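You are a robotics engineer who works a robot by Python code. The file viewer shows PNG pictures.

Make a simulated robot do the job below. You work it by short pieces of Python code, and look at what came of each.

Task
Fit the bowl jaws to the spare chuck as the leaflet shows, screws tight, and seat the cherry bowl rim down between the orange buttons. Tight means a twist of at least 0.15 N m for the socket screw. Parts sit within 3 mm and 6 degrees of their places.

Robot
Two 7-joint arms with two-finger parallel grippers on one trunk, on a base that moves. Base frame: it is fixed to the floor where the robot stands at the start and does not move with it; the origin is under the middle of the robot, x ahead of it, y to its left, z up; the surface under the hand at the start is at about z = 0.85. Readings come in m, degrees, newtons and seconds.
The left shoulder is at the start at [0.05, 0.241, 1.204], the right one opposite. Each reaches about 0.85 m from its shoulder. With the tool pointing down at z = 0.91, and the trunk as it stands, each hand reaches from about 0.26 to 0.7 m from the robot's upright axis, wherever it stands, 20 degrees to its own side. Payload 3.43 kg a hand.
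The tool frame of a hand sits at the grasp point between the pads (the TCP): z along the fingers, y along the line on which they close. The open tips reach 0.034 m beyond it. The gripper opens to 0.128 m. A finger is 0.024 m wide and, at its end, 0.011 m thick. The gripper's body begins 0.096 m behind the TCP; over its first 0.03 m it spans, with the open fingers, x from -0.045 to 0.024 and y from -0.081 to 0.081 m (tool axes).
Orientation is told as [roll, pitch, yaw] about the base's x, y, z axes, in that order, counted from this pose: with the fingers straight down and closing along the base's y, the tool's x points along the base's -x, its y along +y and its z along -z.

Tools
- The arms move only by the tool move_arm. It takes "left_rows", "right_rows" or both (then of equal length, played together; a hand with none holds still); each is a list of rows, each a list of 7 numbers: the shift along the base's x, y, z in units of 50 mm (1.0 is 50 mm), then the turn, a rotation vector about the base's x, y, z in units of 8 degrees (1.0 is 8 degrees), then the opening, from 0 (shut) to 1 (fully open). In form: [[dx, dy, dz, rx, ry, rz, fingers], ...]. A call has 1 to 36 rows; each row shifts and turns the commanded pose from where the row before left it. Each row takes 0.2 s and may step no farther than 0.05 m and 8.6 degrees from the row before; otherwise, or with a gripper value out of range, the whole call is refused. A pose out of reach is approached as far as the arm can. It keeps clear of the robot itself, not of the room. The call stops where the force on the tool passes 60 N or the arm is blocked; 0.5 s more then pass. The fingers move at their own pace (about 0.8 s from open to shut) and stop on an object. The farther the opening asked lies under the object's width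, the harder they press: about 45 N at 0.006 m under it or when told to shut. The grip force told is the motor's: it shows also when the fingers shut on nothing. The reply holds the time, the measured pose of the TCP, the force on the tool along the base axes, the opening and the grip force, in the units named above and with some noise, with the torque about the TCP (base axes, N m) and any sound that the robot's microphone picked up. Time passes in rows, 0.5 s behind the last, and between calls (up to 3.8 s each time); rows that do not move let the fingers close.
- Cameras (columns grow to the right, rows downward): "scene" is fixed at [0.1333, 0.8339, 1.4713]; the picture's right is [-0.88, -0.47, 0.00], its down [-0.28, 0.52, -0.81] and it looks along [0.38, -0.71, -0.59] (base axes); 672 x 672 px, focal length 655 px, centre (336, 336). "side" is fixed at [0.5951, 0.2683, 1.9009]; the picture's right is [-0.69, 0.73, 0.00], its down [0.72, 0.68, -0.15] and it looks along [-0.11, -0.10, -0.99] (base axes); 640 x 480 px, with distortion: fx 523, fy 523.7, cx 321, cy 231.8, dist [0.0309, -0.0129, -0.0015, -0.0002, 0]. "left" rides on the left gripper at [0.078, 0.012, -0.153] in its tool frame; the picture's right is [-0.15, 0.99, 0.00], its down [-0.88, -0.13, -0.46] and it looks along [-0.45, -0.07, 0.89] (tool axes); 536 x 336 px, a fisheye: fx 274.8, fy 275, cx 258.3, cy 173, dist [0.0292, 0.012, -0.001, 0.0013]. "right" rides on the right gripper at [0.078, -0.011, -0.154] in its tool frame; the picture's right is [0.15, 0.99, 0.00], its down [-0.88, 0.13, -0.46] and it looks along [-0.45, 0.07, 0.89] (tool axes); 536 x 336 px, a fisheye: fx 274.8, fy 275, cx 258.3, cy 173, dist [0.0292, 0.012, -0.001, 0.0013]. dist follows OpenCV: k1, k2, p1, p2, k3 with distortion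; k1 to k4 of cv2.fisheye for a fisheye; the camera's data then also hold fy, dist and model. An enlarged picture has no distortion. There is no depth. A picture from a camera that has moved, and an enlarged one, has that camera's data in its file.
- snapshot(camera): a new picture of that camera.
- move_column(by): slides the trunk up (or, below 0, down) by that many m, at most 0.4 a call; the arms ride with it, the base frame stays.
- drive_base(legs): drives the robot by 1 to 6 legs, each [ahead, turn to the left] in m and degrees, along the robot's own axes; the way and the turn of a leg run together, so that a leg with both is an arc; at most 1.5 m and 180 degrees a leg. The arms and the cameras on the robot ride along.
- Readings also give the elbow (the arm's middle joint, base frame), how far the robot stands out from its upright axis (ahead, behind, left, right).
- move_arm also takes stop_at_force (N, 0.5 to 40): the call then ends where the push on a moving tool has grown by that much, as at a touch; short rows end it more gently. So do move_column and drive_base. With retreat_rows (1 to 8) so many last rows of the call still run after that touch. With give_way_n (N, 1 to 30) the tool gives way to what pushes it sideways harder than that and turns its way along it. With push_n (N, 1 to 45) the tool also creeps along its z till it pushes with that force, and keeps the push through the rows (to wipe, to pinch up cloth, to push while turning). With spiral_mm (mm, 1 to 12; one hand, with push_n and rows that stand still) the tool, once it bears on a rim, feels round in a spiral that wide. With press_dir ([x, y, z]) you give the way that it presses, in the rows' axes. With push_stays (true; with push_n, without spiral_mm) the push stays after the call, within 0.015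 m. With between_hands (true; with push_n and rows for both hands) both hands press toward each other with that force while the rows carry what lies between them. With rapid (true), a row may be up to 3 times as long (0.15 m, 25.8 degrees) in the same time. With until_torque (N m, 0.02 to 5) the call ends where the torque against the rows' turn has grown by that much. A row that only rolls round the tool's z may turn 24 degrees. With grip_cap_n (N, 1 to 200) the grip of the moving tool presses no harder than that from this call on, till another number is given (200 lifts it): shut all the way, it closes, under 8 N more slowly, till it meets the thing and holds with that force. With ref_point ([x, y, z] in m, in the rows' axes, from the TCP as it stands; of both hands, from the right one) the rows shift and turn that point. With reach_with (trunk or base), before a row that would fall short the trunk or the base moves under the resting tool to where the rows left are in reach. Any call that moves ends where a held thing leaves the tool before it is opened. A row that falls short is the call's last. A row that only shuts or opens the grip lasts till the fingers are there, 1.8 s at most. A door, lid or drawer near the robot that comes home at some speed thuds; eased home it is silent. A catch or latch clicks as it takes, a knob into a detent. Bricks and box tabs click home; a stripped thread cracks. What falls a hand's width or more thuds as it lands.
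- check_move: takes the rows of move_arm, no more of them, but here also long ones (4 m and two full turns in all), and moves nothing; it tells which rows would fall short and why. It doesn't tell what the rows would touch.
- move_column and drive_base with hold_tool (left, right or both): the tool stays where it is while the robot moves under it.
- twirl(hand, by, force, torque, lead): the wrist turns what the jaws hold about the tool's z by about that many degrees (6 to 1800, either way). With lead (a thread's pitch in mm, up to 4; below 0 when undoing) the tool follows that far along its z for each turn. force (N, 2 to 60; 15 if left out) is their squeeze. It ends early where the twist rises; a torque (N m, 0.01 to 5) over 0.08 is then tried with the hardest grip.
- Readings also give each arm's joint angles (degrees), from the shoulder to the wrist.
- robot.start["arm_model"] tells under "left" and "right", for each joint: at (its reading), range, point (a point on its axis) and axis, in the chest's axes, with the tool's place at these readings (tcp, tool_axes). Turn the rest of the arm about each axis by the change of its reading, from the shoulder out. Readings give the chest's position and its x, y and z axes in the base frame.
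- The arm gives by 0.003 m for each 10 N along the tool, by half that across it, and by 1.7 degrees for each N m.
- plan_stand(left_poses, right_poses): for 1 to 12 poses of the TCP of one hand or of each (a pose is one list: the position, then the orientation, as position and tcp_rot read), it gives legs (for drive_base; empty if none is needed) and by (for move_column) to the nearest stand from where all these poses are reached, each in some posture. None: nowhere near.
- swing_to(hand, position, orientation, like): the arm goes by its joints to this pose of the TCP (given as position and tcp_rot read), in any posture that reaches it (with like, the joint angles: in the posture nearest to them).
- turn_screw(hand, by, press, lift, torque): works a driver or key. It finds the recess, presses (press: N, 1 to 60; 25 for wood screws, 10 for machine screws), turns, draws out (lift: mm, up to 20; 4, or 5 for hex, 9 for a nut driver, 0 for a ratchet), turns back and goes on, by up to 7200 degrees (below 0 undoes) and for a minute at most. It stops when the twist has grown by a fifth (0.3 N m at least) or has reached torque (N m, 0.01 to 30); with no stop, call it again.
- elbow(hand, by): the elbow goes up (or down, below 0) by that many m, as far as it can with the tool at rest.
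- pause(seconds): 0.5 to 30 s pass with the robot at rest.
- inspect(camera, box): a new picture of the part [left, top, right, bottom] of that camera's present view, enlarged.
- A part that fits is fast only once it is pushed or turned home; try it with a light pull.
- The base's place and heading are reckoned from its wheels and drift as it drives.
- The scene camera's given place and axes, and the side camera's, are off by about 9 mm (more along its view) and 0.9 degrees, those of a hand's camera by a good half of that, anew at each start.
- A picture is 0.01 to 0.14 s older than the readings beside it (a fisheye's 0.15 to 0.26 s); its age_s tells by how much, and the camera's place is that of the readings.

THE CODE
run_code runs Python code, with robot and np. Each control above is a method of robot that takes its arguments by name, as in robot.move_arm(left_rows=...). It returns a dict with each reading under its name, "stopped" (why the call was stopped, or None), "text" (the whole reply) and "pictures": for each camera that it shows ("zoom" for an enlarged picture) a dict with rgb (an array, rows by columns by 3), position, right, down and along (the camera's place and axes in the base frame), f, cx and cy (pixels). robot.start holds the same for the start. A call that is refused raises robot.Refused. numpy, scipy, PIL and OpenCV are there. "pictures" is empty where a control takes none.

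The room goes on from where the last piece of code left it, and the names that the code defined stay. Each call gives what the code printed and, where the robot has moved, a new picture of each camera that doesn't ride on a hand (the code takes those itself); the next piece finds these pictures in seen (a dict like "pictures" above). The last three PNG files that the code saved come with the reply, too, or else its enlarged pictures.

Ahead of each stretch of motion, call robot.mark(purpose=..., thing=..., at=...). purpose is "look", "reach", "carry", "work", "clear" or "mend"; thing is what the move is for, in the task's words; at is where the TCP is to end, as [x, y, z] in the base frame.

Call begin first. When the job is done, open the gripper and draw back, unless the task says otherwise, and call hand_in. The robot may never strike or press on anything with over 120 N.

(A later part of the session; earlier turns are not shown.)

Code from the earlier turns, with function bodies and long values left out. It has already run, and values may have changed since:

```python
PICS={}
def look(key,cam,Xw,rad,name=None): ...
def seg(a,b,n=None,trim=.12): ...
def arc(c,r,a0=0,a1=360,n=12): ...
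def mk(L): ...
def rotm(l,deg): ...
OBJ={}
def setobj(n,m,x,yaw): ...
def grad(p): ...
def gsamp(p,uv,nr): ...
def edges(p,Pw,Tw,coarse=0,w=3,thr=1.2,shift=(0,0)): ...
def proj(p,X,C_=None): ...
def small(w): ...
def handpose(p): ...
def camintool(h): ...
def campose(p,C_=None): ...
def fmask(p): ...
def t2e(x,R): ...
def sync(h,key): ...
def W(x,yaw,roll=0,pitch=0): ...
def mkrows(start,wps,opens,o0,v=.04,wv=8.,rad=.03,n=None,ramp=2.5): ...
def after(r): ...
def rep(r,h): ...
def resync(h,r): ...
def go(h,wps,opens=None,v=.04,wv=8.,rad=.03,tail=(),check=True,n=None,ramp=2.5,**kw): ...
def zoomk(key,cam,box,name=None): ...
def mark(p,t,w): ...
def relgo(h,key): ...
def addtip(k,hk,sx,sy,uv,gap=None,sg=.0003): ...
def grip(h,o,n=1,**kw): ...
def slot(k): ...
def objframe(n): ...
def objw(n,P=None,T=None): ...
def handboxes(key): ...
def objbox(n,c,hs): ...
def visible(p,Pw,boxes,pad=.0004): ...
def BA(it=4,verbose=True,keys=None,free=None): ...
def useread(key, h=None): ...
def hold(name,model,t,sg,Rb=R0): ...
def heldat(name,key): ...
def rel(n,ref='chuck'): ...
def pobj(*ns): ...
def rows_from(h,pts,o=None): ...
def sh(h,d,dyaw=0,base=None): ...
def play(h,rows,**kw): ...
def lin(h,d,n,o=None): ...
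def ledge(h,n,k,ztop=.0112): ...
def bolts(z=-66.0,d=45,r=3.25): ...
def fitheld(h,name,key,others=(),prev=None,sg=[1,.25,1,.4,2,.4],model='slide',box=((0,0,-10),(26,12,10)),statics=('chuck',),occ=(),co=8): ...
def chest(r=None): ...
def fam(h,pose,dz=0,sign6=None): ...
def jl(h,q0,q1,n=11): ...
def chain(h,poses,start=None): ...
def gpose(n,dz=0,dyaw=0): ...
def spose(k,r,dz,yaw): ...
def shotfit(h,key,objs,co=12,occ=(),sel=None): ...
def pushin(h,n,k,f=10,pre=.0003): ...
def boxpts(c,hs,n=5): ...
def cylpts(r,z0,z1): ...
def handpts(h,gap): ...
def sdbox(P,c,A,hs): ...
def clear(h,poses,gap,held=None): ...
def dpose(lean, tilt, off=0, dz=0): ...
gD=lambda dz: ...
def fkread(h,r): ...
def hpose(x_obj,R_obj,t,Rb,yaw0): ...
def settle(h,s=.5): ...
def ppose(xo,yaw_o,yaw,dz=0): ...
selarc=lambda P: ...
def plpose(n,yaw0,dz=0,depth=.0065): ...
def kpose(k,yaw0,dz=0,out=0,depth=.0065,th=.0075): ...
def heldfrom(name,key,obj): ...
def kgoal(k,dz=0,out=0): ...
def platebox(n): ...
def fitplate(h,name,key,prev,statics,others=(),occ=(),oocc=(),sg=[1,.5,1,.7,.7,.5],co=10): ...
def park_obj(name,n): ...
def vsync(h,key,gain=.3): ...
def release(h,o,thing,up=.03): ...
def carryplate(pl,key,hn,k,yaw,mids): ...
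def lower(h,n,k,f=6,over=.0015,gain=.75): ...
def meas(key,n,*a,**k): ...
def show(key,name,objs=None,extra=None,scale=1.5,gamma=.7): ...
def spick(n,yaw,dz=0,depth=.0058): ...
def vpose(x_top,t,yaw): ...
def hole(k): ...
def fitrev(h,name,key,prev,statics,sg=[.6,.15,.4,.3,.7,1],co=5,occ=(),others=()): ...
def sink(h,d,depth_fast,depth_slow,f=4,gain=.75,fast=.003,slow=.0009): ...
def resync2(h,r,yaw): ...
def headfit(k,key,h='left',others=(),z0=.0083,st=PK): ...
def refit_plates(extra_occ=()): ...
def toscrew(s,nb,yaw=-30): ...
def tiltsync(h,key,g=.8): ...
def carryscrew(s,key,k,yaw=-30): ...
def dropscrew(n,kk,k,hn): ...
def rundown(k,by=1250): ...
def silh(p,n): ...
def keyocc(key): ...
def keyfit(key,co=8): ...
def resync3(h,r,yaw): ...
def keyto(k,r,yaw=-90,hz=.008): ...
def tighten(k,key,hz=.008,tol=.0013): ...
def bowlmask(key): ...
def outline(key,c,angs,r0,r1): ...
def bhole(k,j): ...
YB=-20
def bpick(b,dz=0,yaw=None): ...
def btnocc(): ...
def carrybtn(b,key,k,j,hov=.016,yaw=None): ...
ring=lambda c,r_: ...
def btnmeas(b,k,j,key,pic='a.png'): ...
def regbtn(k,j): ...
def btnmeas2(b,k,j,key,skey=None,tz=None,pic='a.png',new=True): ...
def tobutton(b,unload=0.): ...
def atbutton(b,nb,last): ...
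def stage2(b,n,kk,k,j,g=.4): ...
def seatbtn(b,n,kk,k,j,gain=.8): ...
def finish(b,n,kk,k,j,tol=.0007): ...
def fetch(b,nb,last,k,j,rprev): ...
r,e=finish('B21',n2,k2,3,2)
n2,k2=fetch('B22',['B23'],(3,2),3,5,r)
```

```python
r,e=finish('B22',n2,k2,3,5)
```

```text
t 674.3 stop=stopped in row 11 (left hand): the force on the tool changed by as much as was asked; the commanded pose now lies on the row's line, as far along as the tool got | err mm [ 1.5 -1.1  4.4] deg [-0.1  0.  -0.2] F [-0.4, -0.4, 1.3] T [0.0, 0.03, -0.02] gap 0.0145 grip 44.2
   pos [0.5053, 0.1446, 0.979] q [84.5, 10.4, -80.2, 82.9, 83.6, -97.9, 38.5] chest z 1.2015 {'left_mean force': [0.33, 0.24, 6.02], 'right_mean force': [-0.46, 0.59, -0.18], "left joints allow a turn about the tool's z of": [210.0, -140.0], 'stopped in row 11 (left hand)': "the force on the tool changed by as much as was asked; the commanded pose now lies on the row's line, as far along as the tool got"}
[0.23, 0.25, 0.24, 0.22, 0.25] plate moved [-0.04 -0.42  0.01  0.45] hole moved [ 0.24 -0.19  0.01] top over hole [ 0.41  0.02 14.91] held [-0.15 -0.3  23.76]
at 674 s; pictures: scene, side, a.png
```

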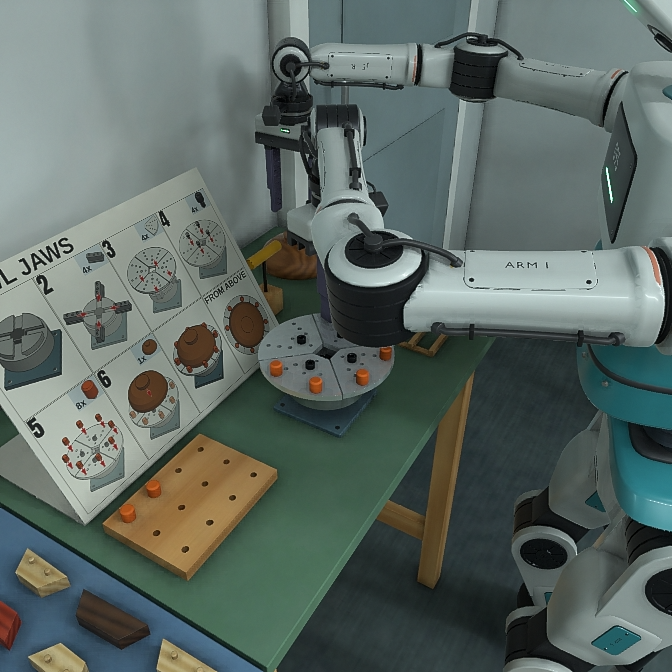

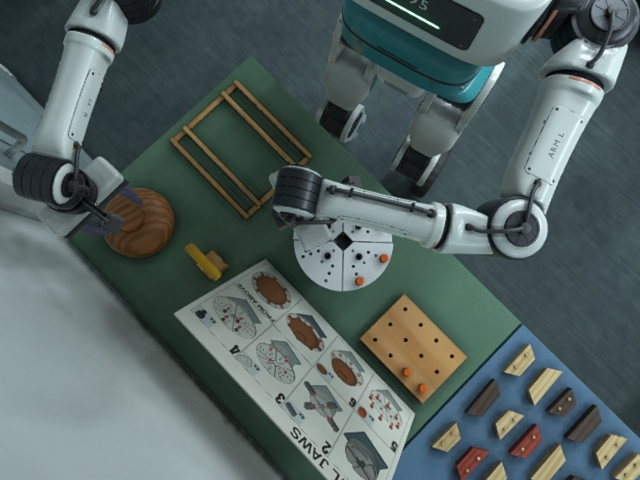

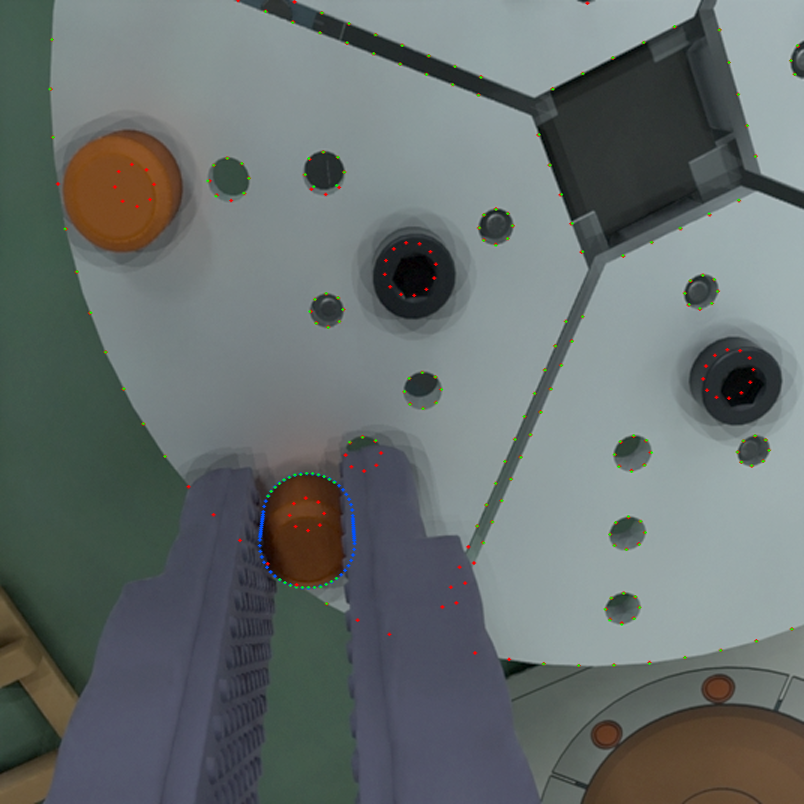

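```python
print(clear('left',[bpick('B23',.1),vpose(bhole(0,2)+[0,0,.04],np.array([0,0,.0235]),YB),vpose(bhole(0,2)+[0,0,.0148],np.array([0,0,.0235]),YB)],.028))
n2,k2=fetch('B23',['B24'],(3,5),0,2,r)
```

```text
{'leaf': (73.8, 'fing'), 'wall': (255.4, 'mod'), 'key': (131.7, 'fing'), 'bowl': (213.8, 'body')}
t 674.9 stop=None | err mm [0. 0. 0.] deg [-0.1  0.  -0.2] F [-0.3, -0.1, 0.5] T [0.02, -0.03, 0.01] gap 0.0241 grip 0.0
   pos [0.5053, 0.1446, 0.979] q [84.5, 10.4, -80.2, 82.9, 83.6, -97.9, 38.5] chest z 1.2015 {'left_mean force': [-0.04, 0.2, 0.37], 'right_mean force': [-0.18, -0.36, -0.08], "left joints allow a turn about the tool's z of": [210.0, -140.0]}
t 678.4 stop=None | err mm [ 1.  -1.4 -1.3] deg [ 0.  -0.1  0.2] F [-0.2, -0.3, -0.3] T [-0.02, 0.0, -0.02] gap 0.0274 grip 0.2
   pos [0.5681, 0.478, 0.9018] q [77.5, 32.0, -78.1, 51.5, 78.5, -87.4, -14.1] chest z 1.2104 {"left joints allow a turn about the tool's z of": [150.0, -190.0]}
t 678.9 stop=None | err mm [ 0.9 -1.2 -1.1] deg [ 0.  -0.1  0.2] F [0.0, -0.9, 0.0] T [0.01, -0.03, 0.01] gap 0.0274 grip 0.0
   pos [0.568, 0.4782, 0.902] q [77.5, 32.0, -78.0, 51.6, 78.5, -87.4, -14.1] chest z 1.2104 {'left_mean force': [0.01, -0.3, -0.14], 'right_mean force': [0.01, 0.14, 0.06]}
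[(117, 117), (100, 100), (99, 99), (99, 99)] [0.2, 0.24, 0.24, 0.24]
[[39.84, -0.16, -1.06], [-0.13, 40.54, 88.63], [-40.09, -0.07, 178.53], [-0.13, -40.57, -90.97]]
[(76, 76), (76, 76)] {'B23': 0.26, 'B24': 0.26}
B23 in tool [ 1.26 -0.09 22.89] yaw 23.96
B24 in tool [14.13 39.94 22.92] yaw 27.45
vision hand - CMD (mm,deg) [ 1.17 -0.34 -0.61] [ 0.06 -0.11  0.1 ]
vision hand - CMD (mm,deg) [ 1.17 -0.34 -0.61] [ 0.01 -0.02  0.1 ]
t 679.7 stop=None | err mm [ 0.5 -1.  -0.8] deg [-0.1 -0.   0.2] F [0.1, 0.1, 1.1] T [0.02, 0.0, -0.01] gap 0.0139 grip 45.0
   pos [0.568, 0.4783, 0.9021] q [77.5, 32.0, -78.0, 51.6, 78.5, -87.4, -14.1] chest z 1.2104 {'left_mean force': [0.0, -0.07, 0.31], 'right_mean force': [-0.25, 0.19, 0.19], "left joints allow a turn about the tool's z of": [150.0, -190.0]}
t 683.1 stop=None | err mm [-0.9 -0.9 -0. ] deg [-0.1 -0.1  0.2] F [-0.2, -0.4, 0.5] T [-0.02, 0.0, 0.01] gap 0.0138 grip 44.9
   pos [0.5498, 0.1861, 0.99] q [85.2, 10.7, -79.5, 71.9, 82.4, -97.6, 27.5] chest z 1.2108 {"left joints allow a turn about the tool's z of": [200.0, -150.0]}
t 683.6 stop=None | err mm [-0.9 -0.8 -0. ] deg [ 0.  -0.1  0.1] F [0.0, 0.4, 0.1] T [0.0, -0.05, -0.02] gap 0.0138 grip 45.0
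   pos [0.5498, 0.1862, 0.99] q [85.2, 10.8, -79.5, 72.0, 82.4, -97.6, 27.5] chest z 1.2108 {'left_mean force': [-0.05, 0.62, 0.32], 'right_mean force': [0.0, 0.04, 0.03]}
[(21, 22), (92, 93), (18, 22), 0, (62, 62)] {'hB23@lb02': 0.28, 'pk0': 0.26, 'pk1': 0.27, 'pk3': 0.25}
held [ 0.98 -0.31 22.66  0.01  0.54 -0.  ]
vision hand - CMD (mm,deg) [-0.88 -0.93 -0.29] [ 0.   -0.1   0.02]
top over hole [-0.5828 -1.046  26.7429]
t 684.6 stop=None | err mm [-0.5 -1.5  0.7] deg [ 0.  -0.1  0.1] F [-0.3, -0.3, 0.2] T [-0.01, -0.03, -0.01] gap 0.0138 grip 45.0
   pos [0.5505, 0.1861, 0.9875] q [84.9, 10.7, -79.6, 71.6, 82.1, -97.3, 27.1] chest z 1.2108 {'left_mean force': [-0.06, 0.07, -0.19], 'right_mean force': [0.29, 0.09, -0.49], "left joints allow a turn about the tool's z of": [190.0, -150.0]}
[(22, 22), (93, 93), (19, 22), 0, (62, 62)] {'hB23@lb02m': 0.24, 'pk0': 0.25, 'pk1': 0.26, 'pk3': 0.25}
held [ 1.04 -0.3  22.62  0.03  0.62 -0.  ]
vision hand - CMD (mm,deg) [ 0.03 -0.73 -0.37] [ 0.03 -0.12  0.02]
d was [  0.58   1.05 -26.74] now top over hole [ 0.61 -0.24 23.45]
at 685 s; pictures: scene, side, a.png, b.png
```

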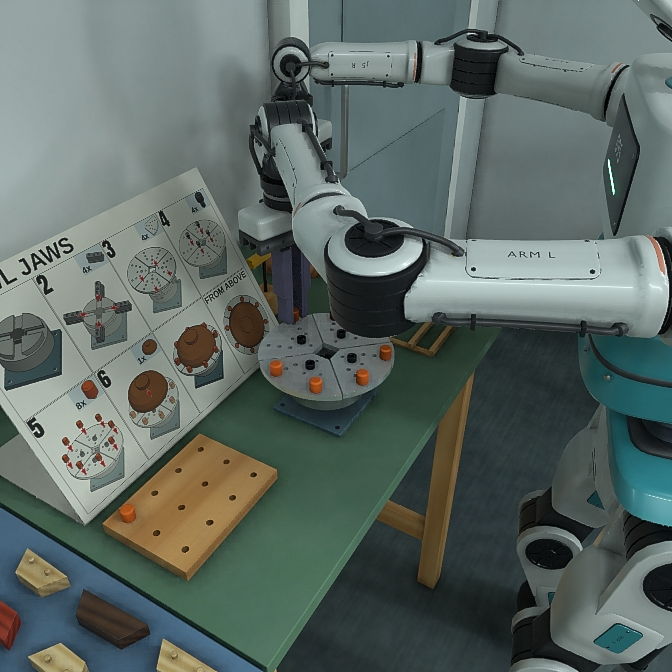

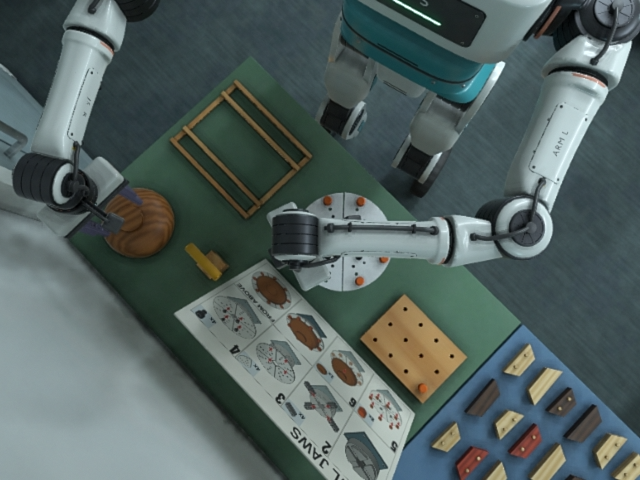

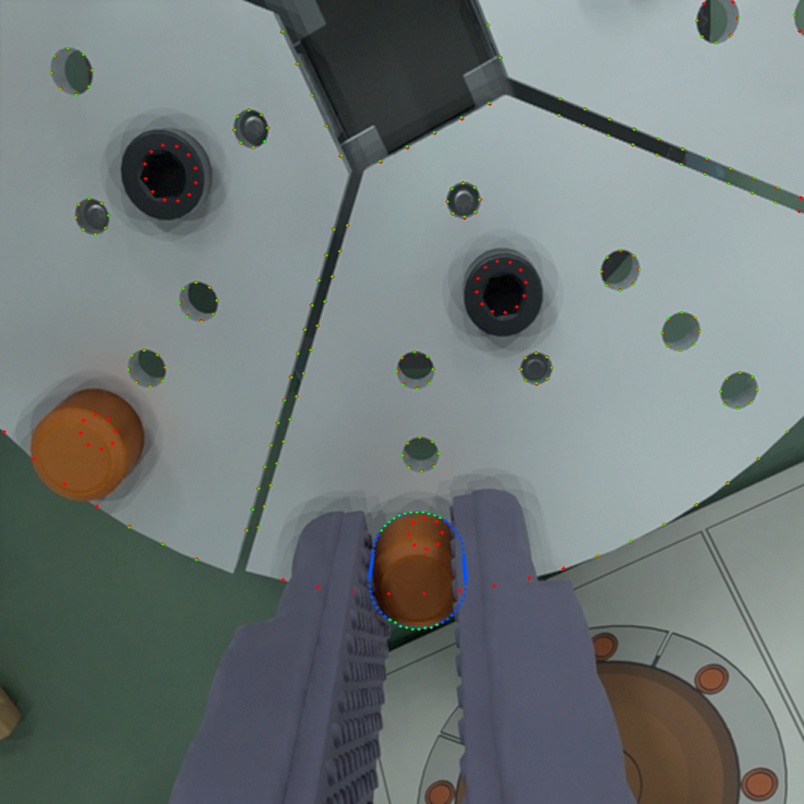

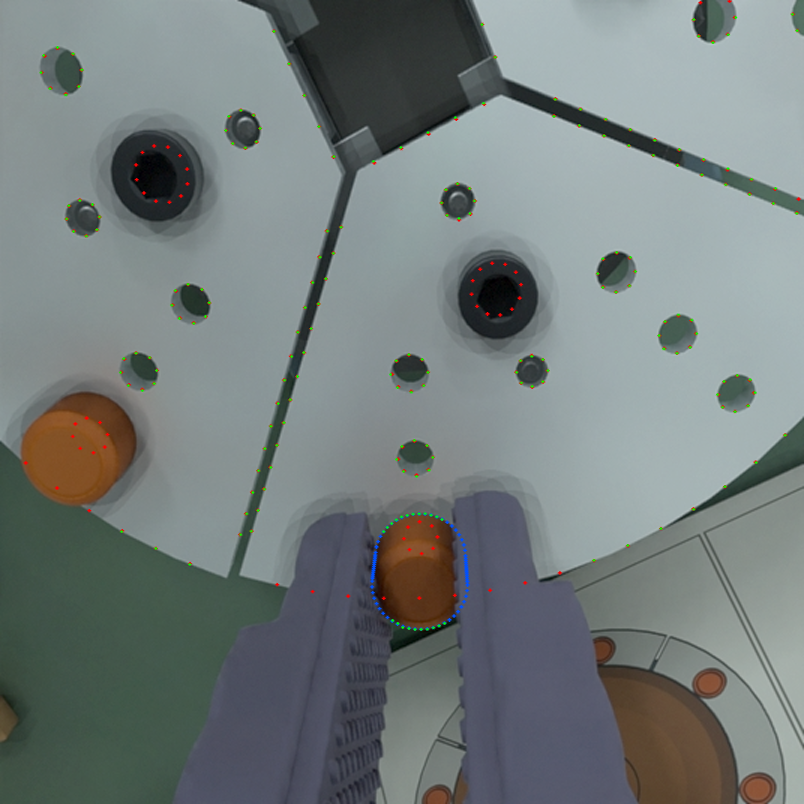

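```python
r,e=finish('B23',n2,k2,0,2)
```

```text
t 686.5 stop=stopped in row 7 (left hand): the force on the tool changed by as much as was asked; the commanded pose now lies on the row's line, as far along as the tool got | err mm [-0.4 -0.3  9.1] deg [ 0.  -0.1  0.1] F [-0.1, 0.4, -0.2] T [0.01, -0.02, 0.0] gap 0.0138 grip 44.9
   pos [0.5502, 0.1874, 0.9837] q [84.5, 10.8, -79.6, 71.8, 81.8, -97.1, 27.2] chest z 1.2108 {"left joints allow a turn about the tool's z of": [200.0, -150.0], 'stopped in row 7 (left hand)': "the force on the tool changed by as much as was asked; the commanded pose now lies on the row's line, as far along as the tool got"}
[0.24, 0.26, 0.26, 0.26] plate moved [-0.05  0.07  0.01  0.31] hole moved [0.12 0.25 0.01] top over hole [-0.04 -0.24 20.73] held [ 1.   -0.3  22.51]
at 686 s; pictures: scene, side, a.png
```

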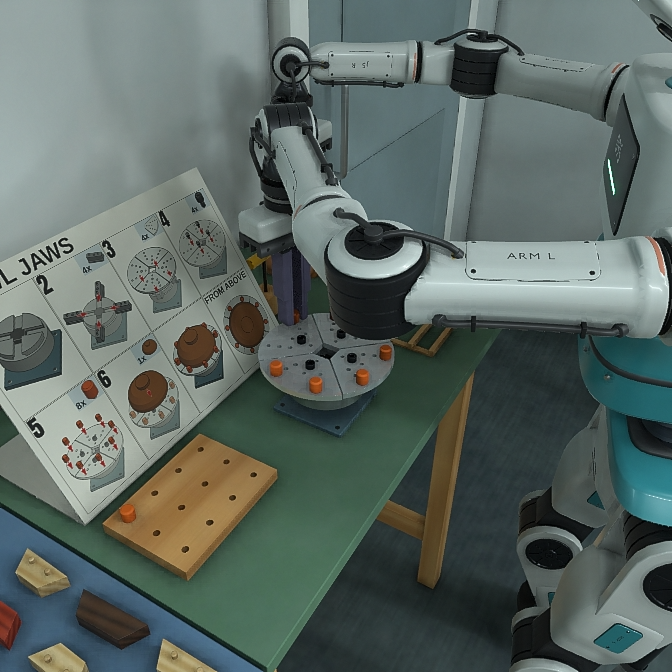

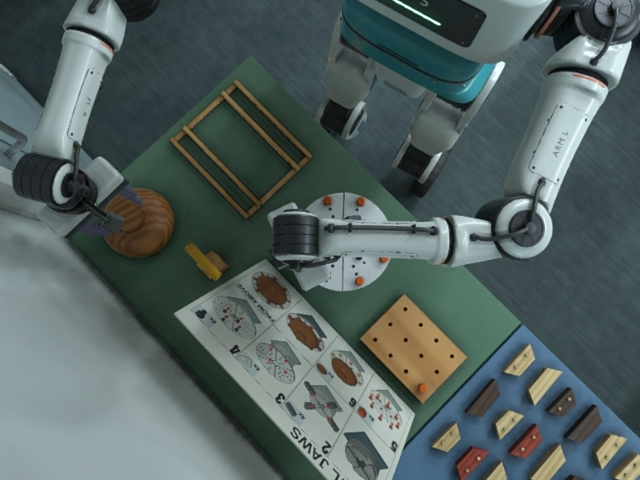

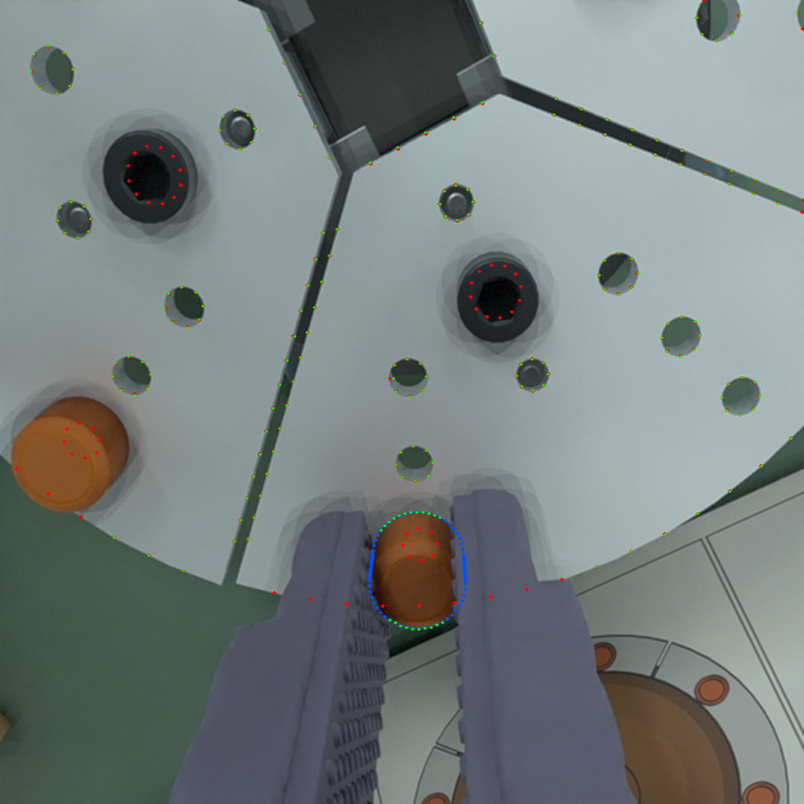

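```python
def repush(b,k,j,key,e):
    rows=lin('left',[-.5*e[0],-.5*e[1],-.001],1)+lin('left',[0,0,-(e[2]-.0148-.001)],4)+lin('left',[0,0,-.004],2)+lin('left',[0,0,0],2)
    r=play('left',rows,stop_at_force=7)
    top,H2=btnmeas2(b,k,j,key);return r,top-H2
r,e=repush('B23',0,2,'lb02r',e)
```

```text
t 688.6 stop=stopped in row 8 (left hand): the force on the tool changed by as much as was asked; the commanded pose now lies on the row's line, as far along as the tool got | err mm [ 0.2 -0.8  4.1] deg [ 0.1 -0.1  0.1] F [-0.9, -0.3, 1.5] T [-0.03, 0.03, 0.01] gap 0.0138 grip 45.4
   pos [0.5504, 0.1867, 0.9779] q [83.9, 10.8, -79.8, 71.8, 81.4, -96.7, 27.1] chest z 1.2108 {"left joints allow a turn about the tool's z of": [200.0, -150.0], 'stopped in row 8 (left hand)': "the force on the tool changed by as much as was asked; the commanded pose now lies on the row's line, as far along as the tool got"}
[0.26, 0.26, 0.26, 0.25] plate moved [0.09 0.05 0.   0.52] hole moved [0.38 0.34 0.  ] top over hole [ 0.04  0.09 14.84] held [ 1.06 -0.23 22.55]
at 689 s; pictures: scene, side, a.png
```

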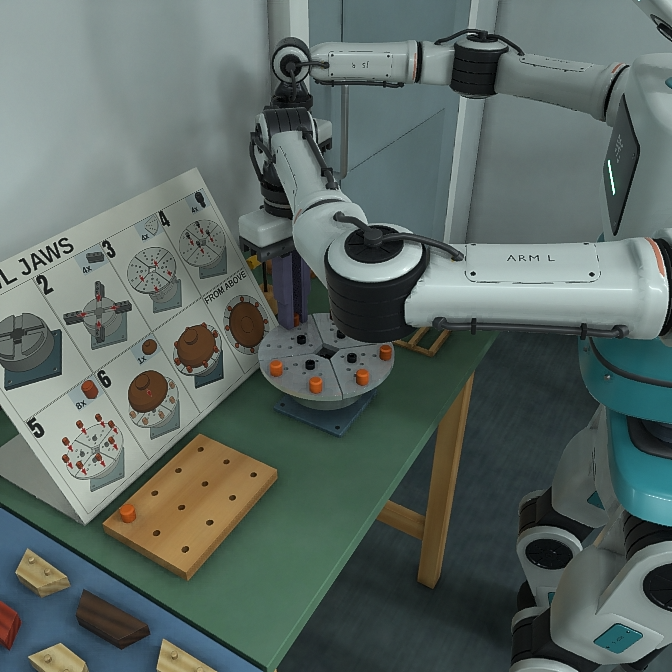

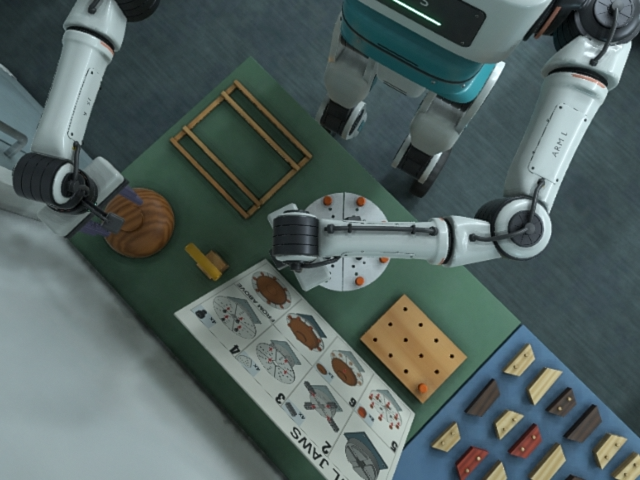

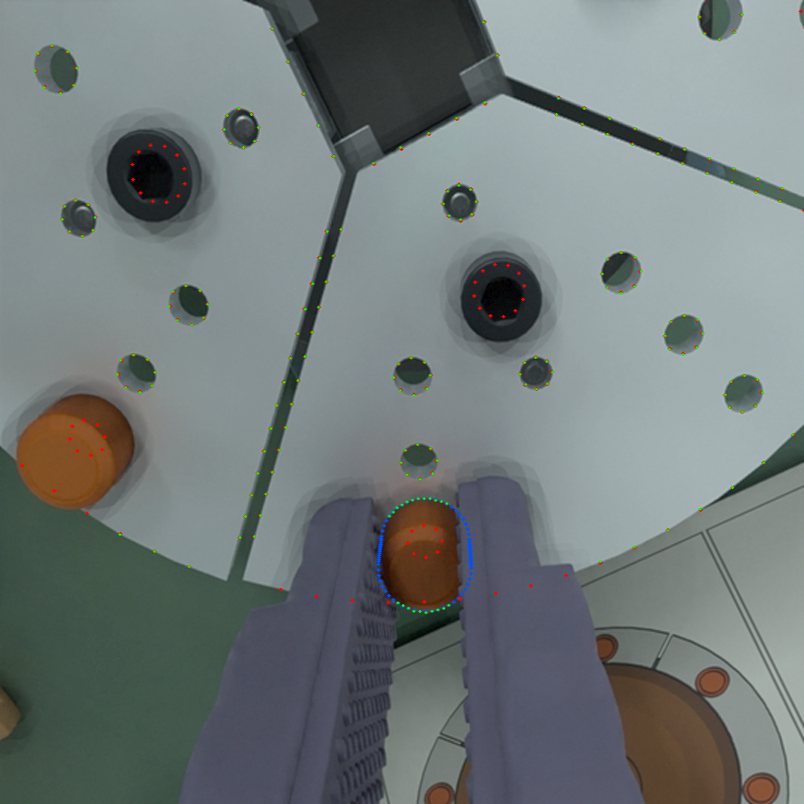

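```python
n2,k2=fetch('B24',[],(0,2),0,5,r)
```

```text
t 689.4 stop=None | err mm [-0.4  1.3 -0.6] deg [0.1 0.  0.1] F [-0.1, -0.4, -0.1] T [-0.02, 0.02, -0.04] gap 0.0237 grip 0.0
   pos [0.55, 0.188, 0.9773] q [83.8, 10.8, -79.8, 71.8, 81.3, -96.6, 27.1] chest z 1.2108 {'left_mean force': [-0.01, 0.1, 1.0], 'right_mean force': [-0.27, -0.19, -0.24], "left joints allow a turn about the tool's z of": [200.0, -150.0]}
t 692.7 stop=None | err mm [ 2.4  1.  -1.2] deg [-0.3 -0.1 -0.1] F [0.1, -0.1, -0.9] T [0.01, -0.01, -0.03] gap 0.0281 grip 0.1
   pos [0.5708, 0.5224, 0.9018] q [79.3, 31.1, -79.7, 41.2, 80.7, -86.2, -23.4] chest z 1.2084 {"left joints allow a turn about the tool's z of": [150.0, -190.0]}
t 693.2 stop=None | err mm [ 2.4  1.1 -0.9] deg [-0.2 -0.1 -0.1] F [0.3, -0.8, -0.3] T [0.01, 0.0, 0.01] gap 0.0281 grip 0.1
   pos [0.5708, 0.5225, 0.9021] q [79.3, 31.1, -79.7, 41.3, 80.7, -86.2, -23.3] chest z 1.2084 {'left_mean force': [-0.26, 0.12, 0.02], 'right_mean force': [-0.26, 0.22, 0.2]}
[(109, 109), (100, 100), (99, 99), (99, 99)] [0.24, 0.24, 0.25, 0.24]
[[39.76, 0.0, -0.61], [-0.14, 40.54, 88.63], [-40.09, -0.08, 178.55], [-0.13, -40.58, -90.95]]
[(76, 76)] {'B24': 0.3}
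B24 in tool [ 1.06 -0.77 23.22] yaw 27.61
vision hand - CMD (mm,deg) [ 1.24  0.46 -0.28] [-0.22 -0.11 -0.06]
vision hand - CMD (mm,deg) [ 1.24  0.46 -0.28] [-0.04 -0.02 -0.06]
t 694.0 stop=None | err mm [ 2.1  0.9 -0.9] deg [-0.  -0.  -0.1] F [0.4, -0.8, 0.1] T [0.0, -0.06, 0.04] gap 0.0136 grip 45.5
   pos [0.5708, 0.5225, 0.9021] q [79.3, 31.1, -79.7, 41.3, 80.7, -86.2, -23.3] chest z 1.2084 {'left_mean force': [0.02, -0.12, 0.48], 'right_mean force': [-0.17, 0.06, 0.26], "left joints allow a turn about the tool's z of": [150.0, -190.0]}
t 697.2 stop=None | err mm [ 0.5 -0.  -0.1] deg [ 0.  -0.3  0. ] F [0.5, -0.1, -0.5] T [-0.03, -0.04, 0.0] gap 0.0136 grip 44.6
   pos [0.5537, 0.2486, 0.9902] q [83.6, 18.2, -77.1, 73.5, 80.9, -98.5, 21.0] chest z 1.2125 {"left joints allow a turn about the tool's z of": [190.0, -150.0]}
t 697.7 stop=None | err mm [ 0.4  0.1 -0. ] deg [ 0.  -0.3  0. ] F [0.0, 0.2, -0.2] T [-0.02, -0.02, 0.01] gap 0.0136 grip 44.9
   pos [0.5536, 0.2487, 0.9903] q [83.6, 18.2, -77.1, 73.6, 81.0, -98.5, 21.0] chest z 1.2125 {'left_mean force': [-0.3, 0.18, 0.14], 'right_mean force': [-0.33, -0.27, 0.09]}
[(22, 22), (85, 85), (52, 54), (12, 12), (30, 31)] {'hB24@lb05': 0.23, 'pk0': 0.25, 'pk1': 0.26, 'pk2': 0.29, 'pk3': 0.24}
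held [ 1.09 -0.36 23.1   0.02  0.29 -0.  ]
vision hand - CMD (mm,deg) [ 0.57 -0.7  -0.53] [-0.04 -0.23 -0.1 ]
top over hole [ 0.5908 -0.7931 26.3909]
t 698.7 stop=None | err mm [0.2 0.2 1.4] deg [ 0.  -0.3  0. ] F [-0.1, -0.4, -0.2] T [-0.02, -0.02, -0.01] gap 0.0136 grip 45.0
   pos [0.5531, 0.2493, 0.9889] q [83.4, 18.5, -77.1, 73.8, 80.8, -98.3, 21.0] chest z 1.2125 {'left_mean force': [-0.28, 0.27, -0.01], 'right_mean force': [-0.18, 0.22, -0.18], "left joints allow a turn about the tool's z of": [190.0, -150.0]}
[(21, 22), (85, 85), (51, 53), (10, 10), (26, 30)] {'hB24@lb05m': 0.34, 'pk0': 0.24, 'pk1': 0.28, 'pk2': 0.36, 'pk3': 0.24}
held [ 1.02 -0.35 23.05  0.06  0.69 -0.01]
vision hand - CMD (mm,deg) [0.11 0.41 0.56] [ 0.03 -0.28 -0.08]
d was [ -0.59   0.79 -26.39] now top over hole [-0.09  0.76 24.64]
at 699 s; pictures: scene, side, a.png, b.png
```

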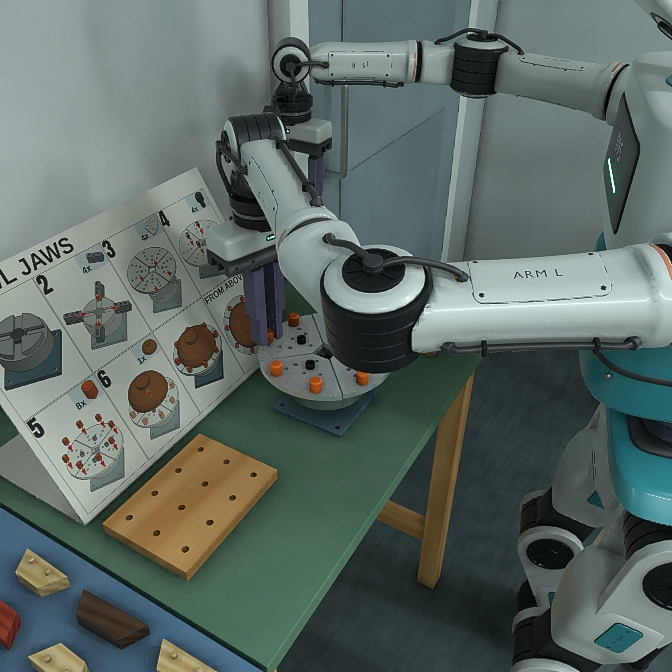

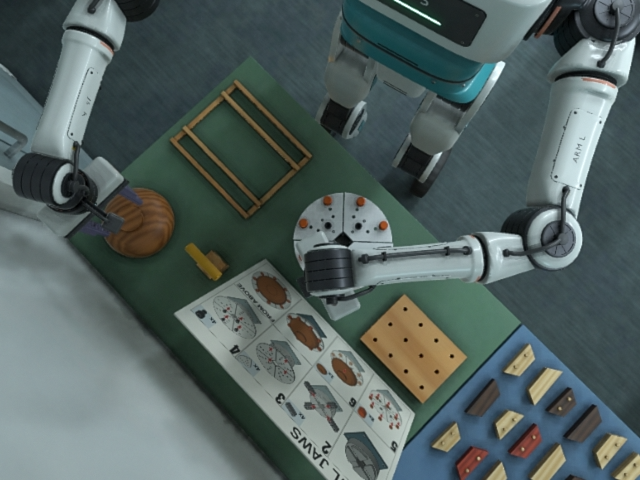

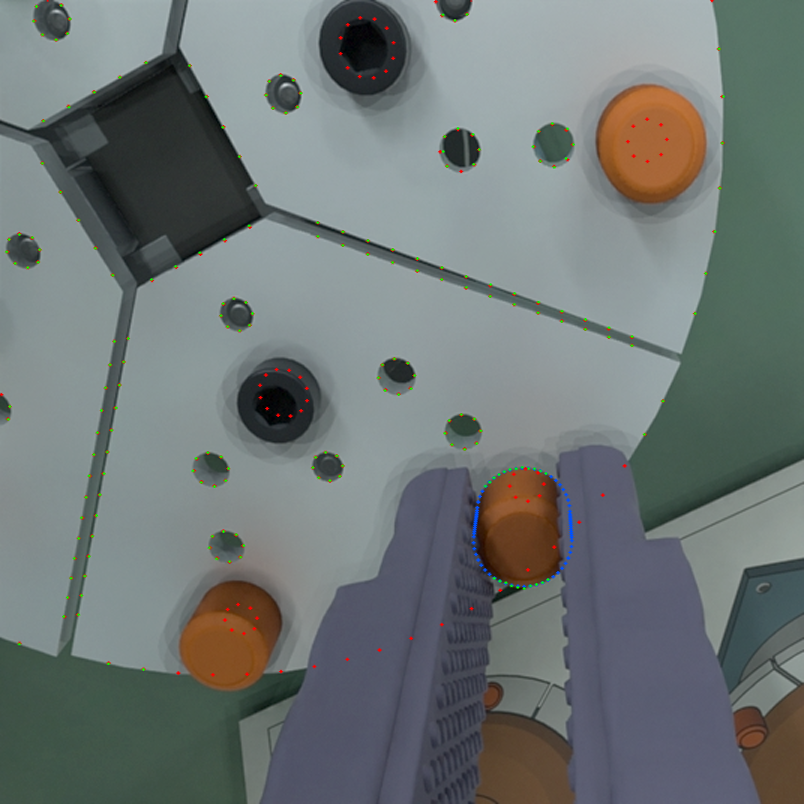

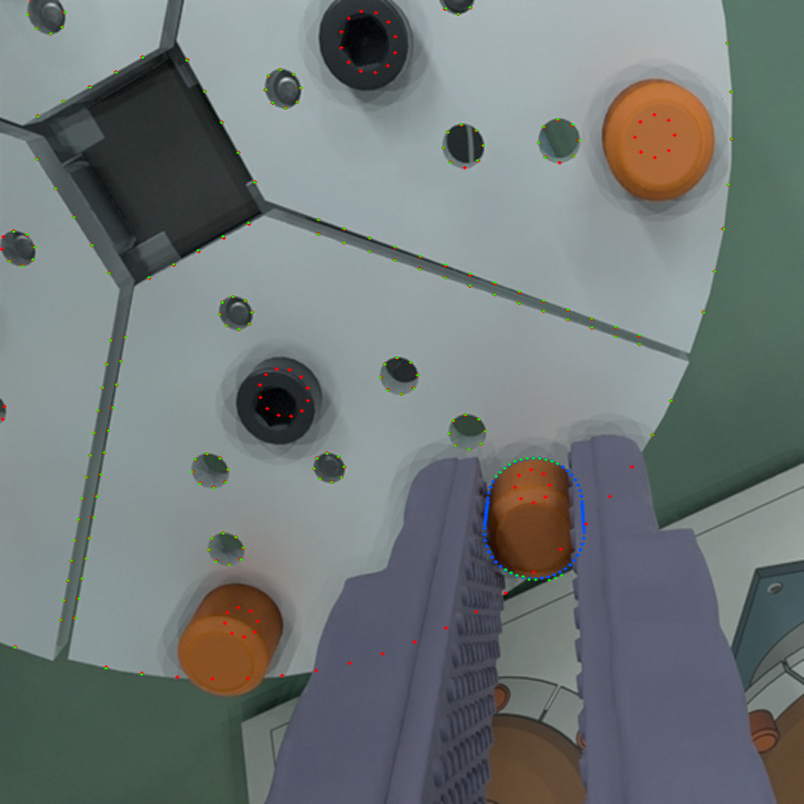

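```python
r,e=finish('B24',n2,k2,0,5)
```

```text
t 699.6 stop=None | err mm [ 0.7 -0.8  0.6] deg [ 0.  -0.3  0. ] F [0.0, -0.9, 0.0] T [0.02, 0.01, -0.01] gap 0.0136 grip 44.7
   pos [0.5536, 0.2478, 0.9864] q [83.3, 18.2, -77.2, 73.5, 80.7, -98.2, 21.0] chest z 1.2125 {'left_mean force': [0.0, 0.24, 0.45], 'right_mean force': [-0.1, 0.33, 0.03], "left joints allow a turn about the tool's z of": [190.0, -150.0]}
[(22, 22), (85, 85), (54, 56), (12, 13), (23, 24)] {'hB24@lb05mm': 0.3, 'pk0': 0.23, 'pk1': 0.27, 'pk2': 0.25, 'pk3': 0.25}
held [ 0.99 -0.29 23.    0.02  0.74 -0.  ]
vision hand - CMD (mm,deg) [ 0.9  -0.57  0.66] [ 0.02 -0.26 -0.09]
d was [  0.09  -0.76 -24.64] now top over hole [ 0.79 -0.68 23.14]
t 700.5 stop=None | err mm [ 1.5  0.3 -0.2] deg [ 0.  -0.3  0. ] F [-0.5, 0.3, -0.4] T [-0.01, 0.01, -0.02] gap 0.0136 grip 45.5
   pos [0.5539, 0.2493, 0.9855] q [83.3, 18.4, -77.1, 73.7, 80.7, -98.2, 21.0] chest z 1.2125 {'left_mean force': [0.08, 0.06, -0.38], 'right_mean force': [0.37, -0.28, -0.06], "left joints allow a turn about the tool's z of": [190.0, -150.0]}
[(22, 22), (85, 85), (50, 55), (12, 12), (26, 29)] {'hB24@lb05mmm': 0.26, 'pk0': 0.23, 'pk1': 0.26, 'pk2': 0.24, 'pk3': 0.24}
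held [ 0.93 -0.26 22.94  0.02  0.88 -0.  ]
vision hand - CMD (mm,deg) [ 0.91 -0.14  0.57] [ 0.04 -0.23 -0.1 ]
d was [ -0.79   0.68 -23.14] now top over hole [ 0.34  0.22 22.98]
t 703.2 stop=stopped in row 11 (left hand): the force on the tool changed by as much as was asked; the commanded pose now lies on the row's line, as far along as the tool got | err mm [ 0.3 -0.8  4.5] deg [ 0.1 -0.2 -0.1] F [-0.9, -0.2, 0.1] T [0.0, 0.05, 0.0] gap 0.0135 grip 44.6
   pos [0.5525, 0.2481, 0.9785] q [84.1, 18.6, -79.4, 73.7, 82.0, -96.7, 21.2] chest z 1.2082 {'left_mean force': [0.19, 1.26, 5.44], 'right_mean force': [-0.39, -0.03, -0.39], "left joints allow a turn about the tool's z of": [190.0, -150.0], 'stopped in row 11 (left hand)': "the force on the tool changed by as much as was asked; the commanded pose now lies on the row's line, as far along as the tool got"}
[0.24, 0.25, 0.3, 0.39, 0.25] plate moved [ 0.11 -0.4   0.03  0.82] hole moved [-0.31  0.1   0.03] top over hole [ 0.09 -0.26 14.59] held [ 1.13 -0.42 22.86]
at 703 s; pictures: scene, side, a.png
```

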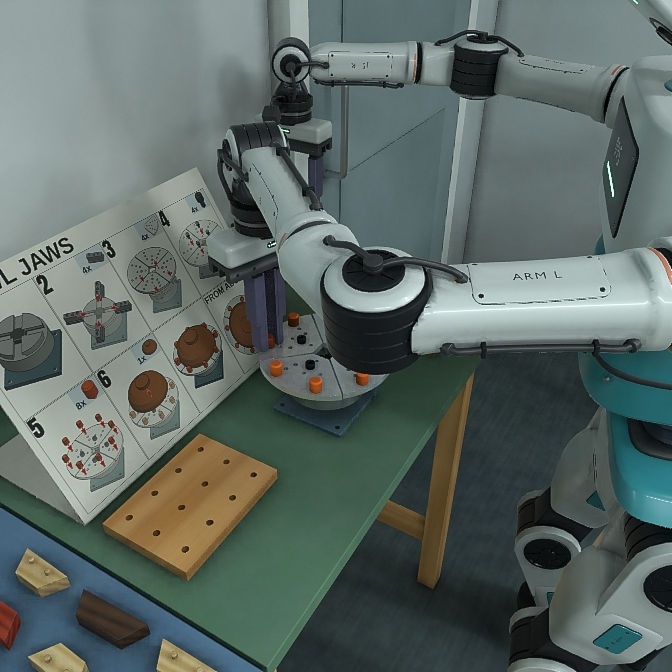

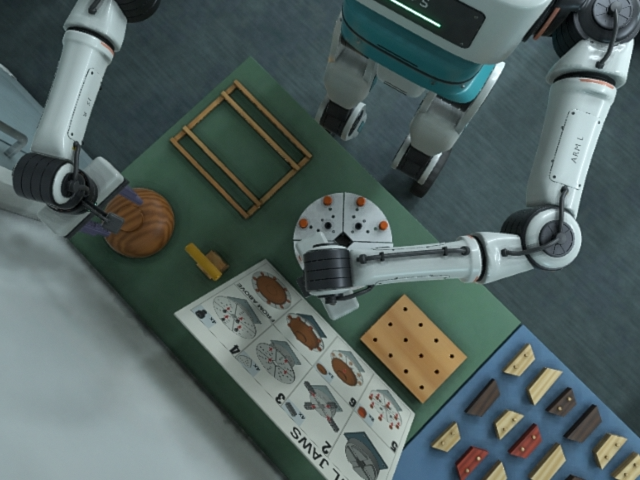

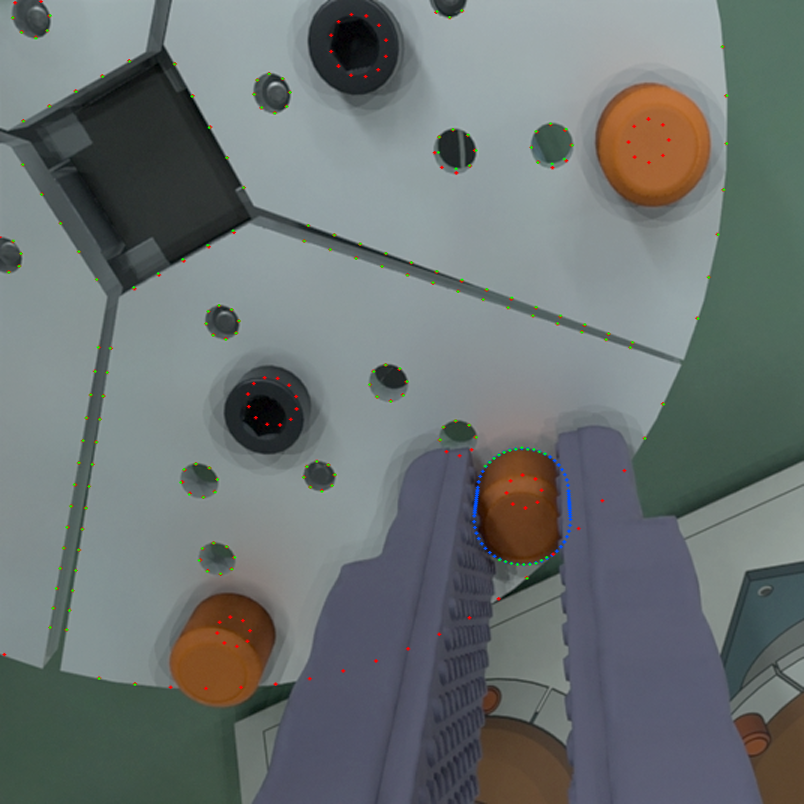

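```python
rest=W([.37,.68,.96],5)
w1=sh('left',[0,0,.045]);w2=W([.47,.45,1.015],-10)
chain('left',[w1,w2,rest]);print(clear('left',[w1,w2,rest],.05))
mark('clear','orange button',rest)
r=play('left',[[0,0,0,0,0,0,.19]]);resync3('left',r,-20)
w1=sh('left',[0,0,.045])
r=go('left',[w1,w2,rest],[.22,.6,.6],v=.04,rad=[.018,.06]);r=settle('left')
regbtn(0,5);kp=refit_plates()
BT=[(k,j) for k in range(4) for j in(2,5)]
for kj in BT:regbtn(*kj)
look('s_all','scene',slot(0)[0]+[0,0,.02],.1)
for it in range(3):
    for k,j in BT:
        nm='btn%d%d'%(k,j);meas(kp,nm,3 if it==0 else 0);meas('s_all',nm,4 if it==0 else 0)
    st=BA(3,False,keys=[kp,'s_all'],free=[OBJ['btn%d%d'%kj][1] for kj in BT])
C0=np.array([.4792,.2172,0])
for k,j in BT:
    p_=OBJ['btn%d%d'%(k,j)][1][:3];print(k,j,'top over hole',((p_-bhole(k,j))*1e3).round(2),'r',round(np.linalg.norm(p_[:2]-C0[:2])*1e3,2),'ang',round(np.degrees(np.arctan2(p_[1]-C0[1],p_[0]-C0[0]))+2.07,1))
show(kp,'a.png');show('s_all','b.png')
```

```text
3 every row is in reach
{'leaf': (92.8, 'fing'), 'wall': (260.9, 'mod'), 'key': (159.7, 'fing'), 'bowl': (262.4, 'body')}
t 704.0 stop=None | err mm [ 0.3  0.2 -0.4] deg [ 0.1 -0.2 -0.1] F [-0.2, -0.5, 0.1] T [0.01, 0.0, 0.01] gap 0.0237 grip 0.1
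   pos [0.5528, 0.2483, 0.9781] q [84.1, 18.5, -79.3, 73.6, 82.0, -96.7, 21.1] chest z 1.2082 {'left_mean force': [-0.02, -0.02, 0.65], 'right_mean force': [0.32, -0.05, 0.16], "left joints allow a turn about the tool's z of": [190.0, -150.0]}
t 707.8 stop=None | err mm [-0.4  0.3 -0.9] deg [-0.2  0.   0. ] F [-0.1, -0.4, 0.4] T [-0.03, -0.04, -0.01] gap 0.076 grip 0.0
   pos [0.3644, 0.6833, 0.9591] q [73.6, 72.6, -70.5, 72.3, 84.5, -92.1, -9.2] chest z 1.2099 {"left joints allow a turn about the tool's z of": [160.0, -180.0]}
t 708.3 stop=None | err mm [-0.3  0.2 -0.8] deg [-0.2  0.   0. ] F [0.1, -1.2, 0.7] T [0.02, 0.05, -0.01] gap 0.076 grip 0.0
   pos [0.3645, 0.6832, 0.9592] q [73.6, 72.6, -70.6, 72.3, 84.4, -92.1, -9.2] chest z 1.2099 {'left_mean force': [0.15, -0.22, -0.03], 'right_mean force': [0.1, 0.46, 0.03]}
[(101, 101), (100, 100), (99, 99), (99, 99)] [0.25, 0.22, 0.24, 0.23]
[[39.61, -0.35, -0.03], [-0.14, 40.56, 88.69], [-40.1, -0.07, 178.54], [-0.13, -40.57, -90.98]]
0 2 top over hole [-0.11  0.12 15.33] r 79.84 ang -22.9
0 5 top over hole [-0.17  0.07 15.25] r 79.45 ang 22.2
1 2 top over hole [-0.19 -0.26 15.2 ] r 79.66 ang 66.9
1 5 top over hole [-0.23  0.18 15.17] r 80.91 ang 111.8
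2 2 top over hole [ 0.31  0.29 15.21] r 79.28 ang 156.6
2 5 top over hole [ 0.02  0.28 15.23] r 80.31 ang -158.3
3 2 top over hole [-0.21 -0.14 15.25] r 80.66 ang -112.9
3 5 top over hole [ 0.38  0.11 15.25] r 81.02 ang -68.0
at 708 s; pictures: scene, side, a.png, b.png
```

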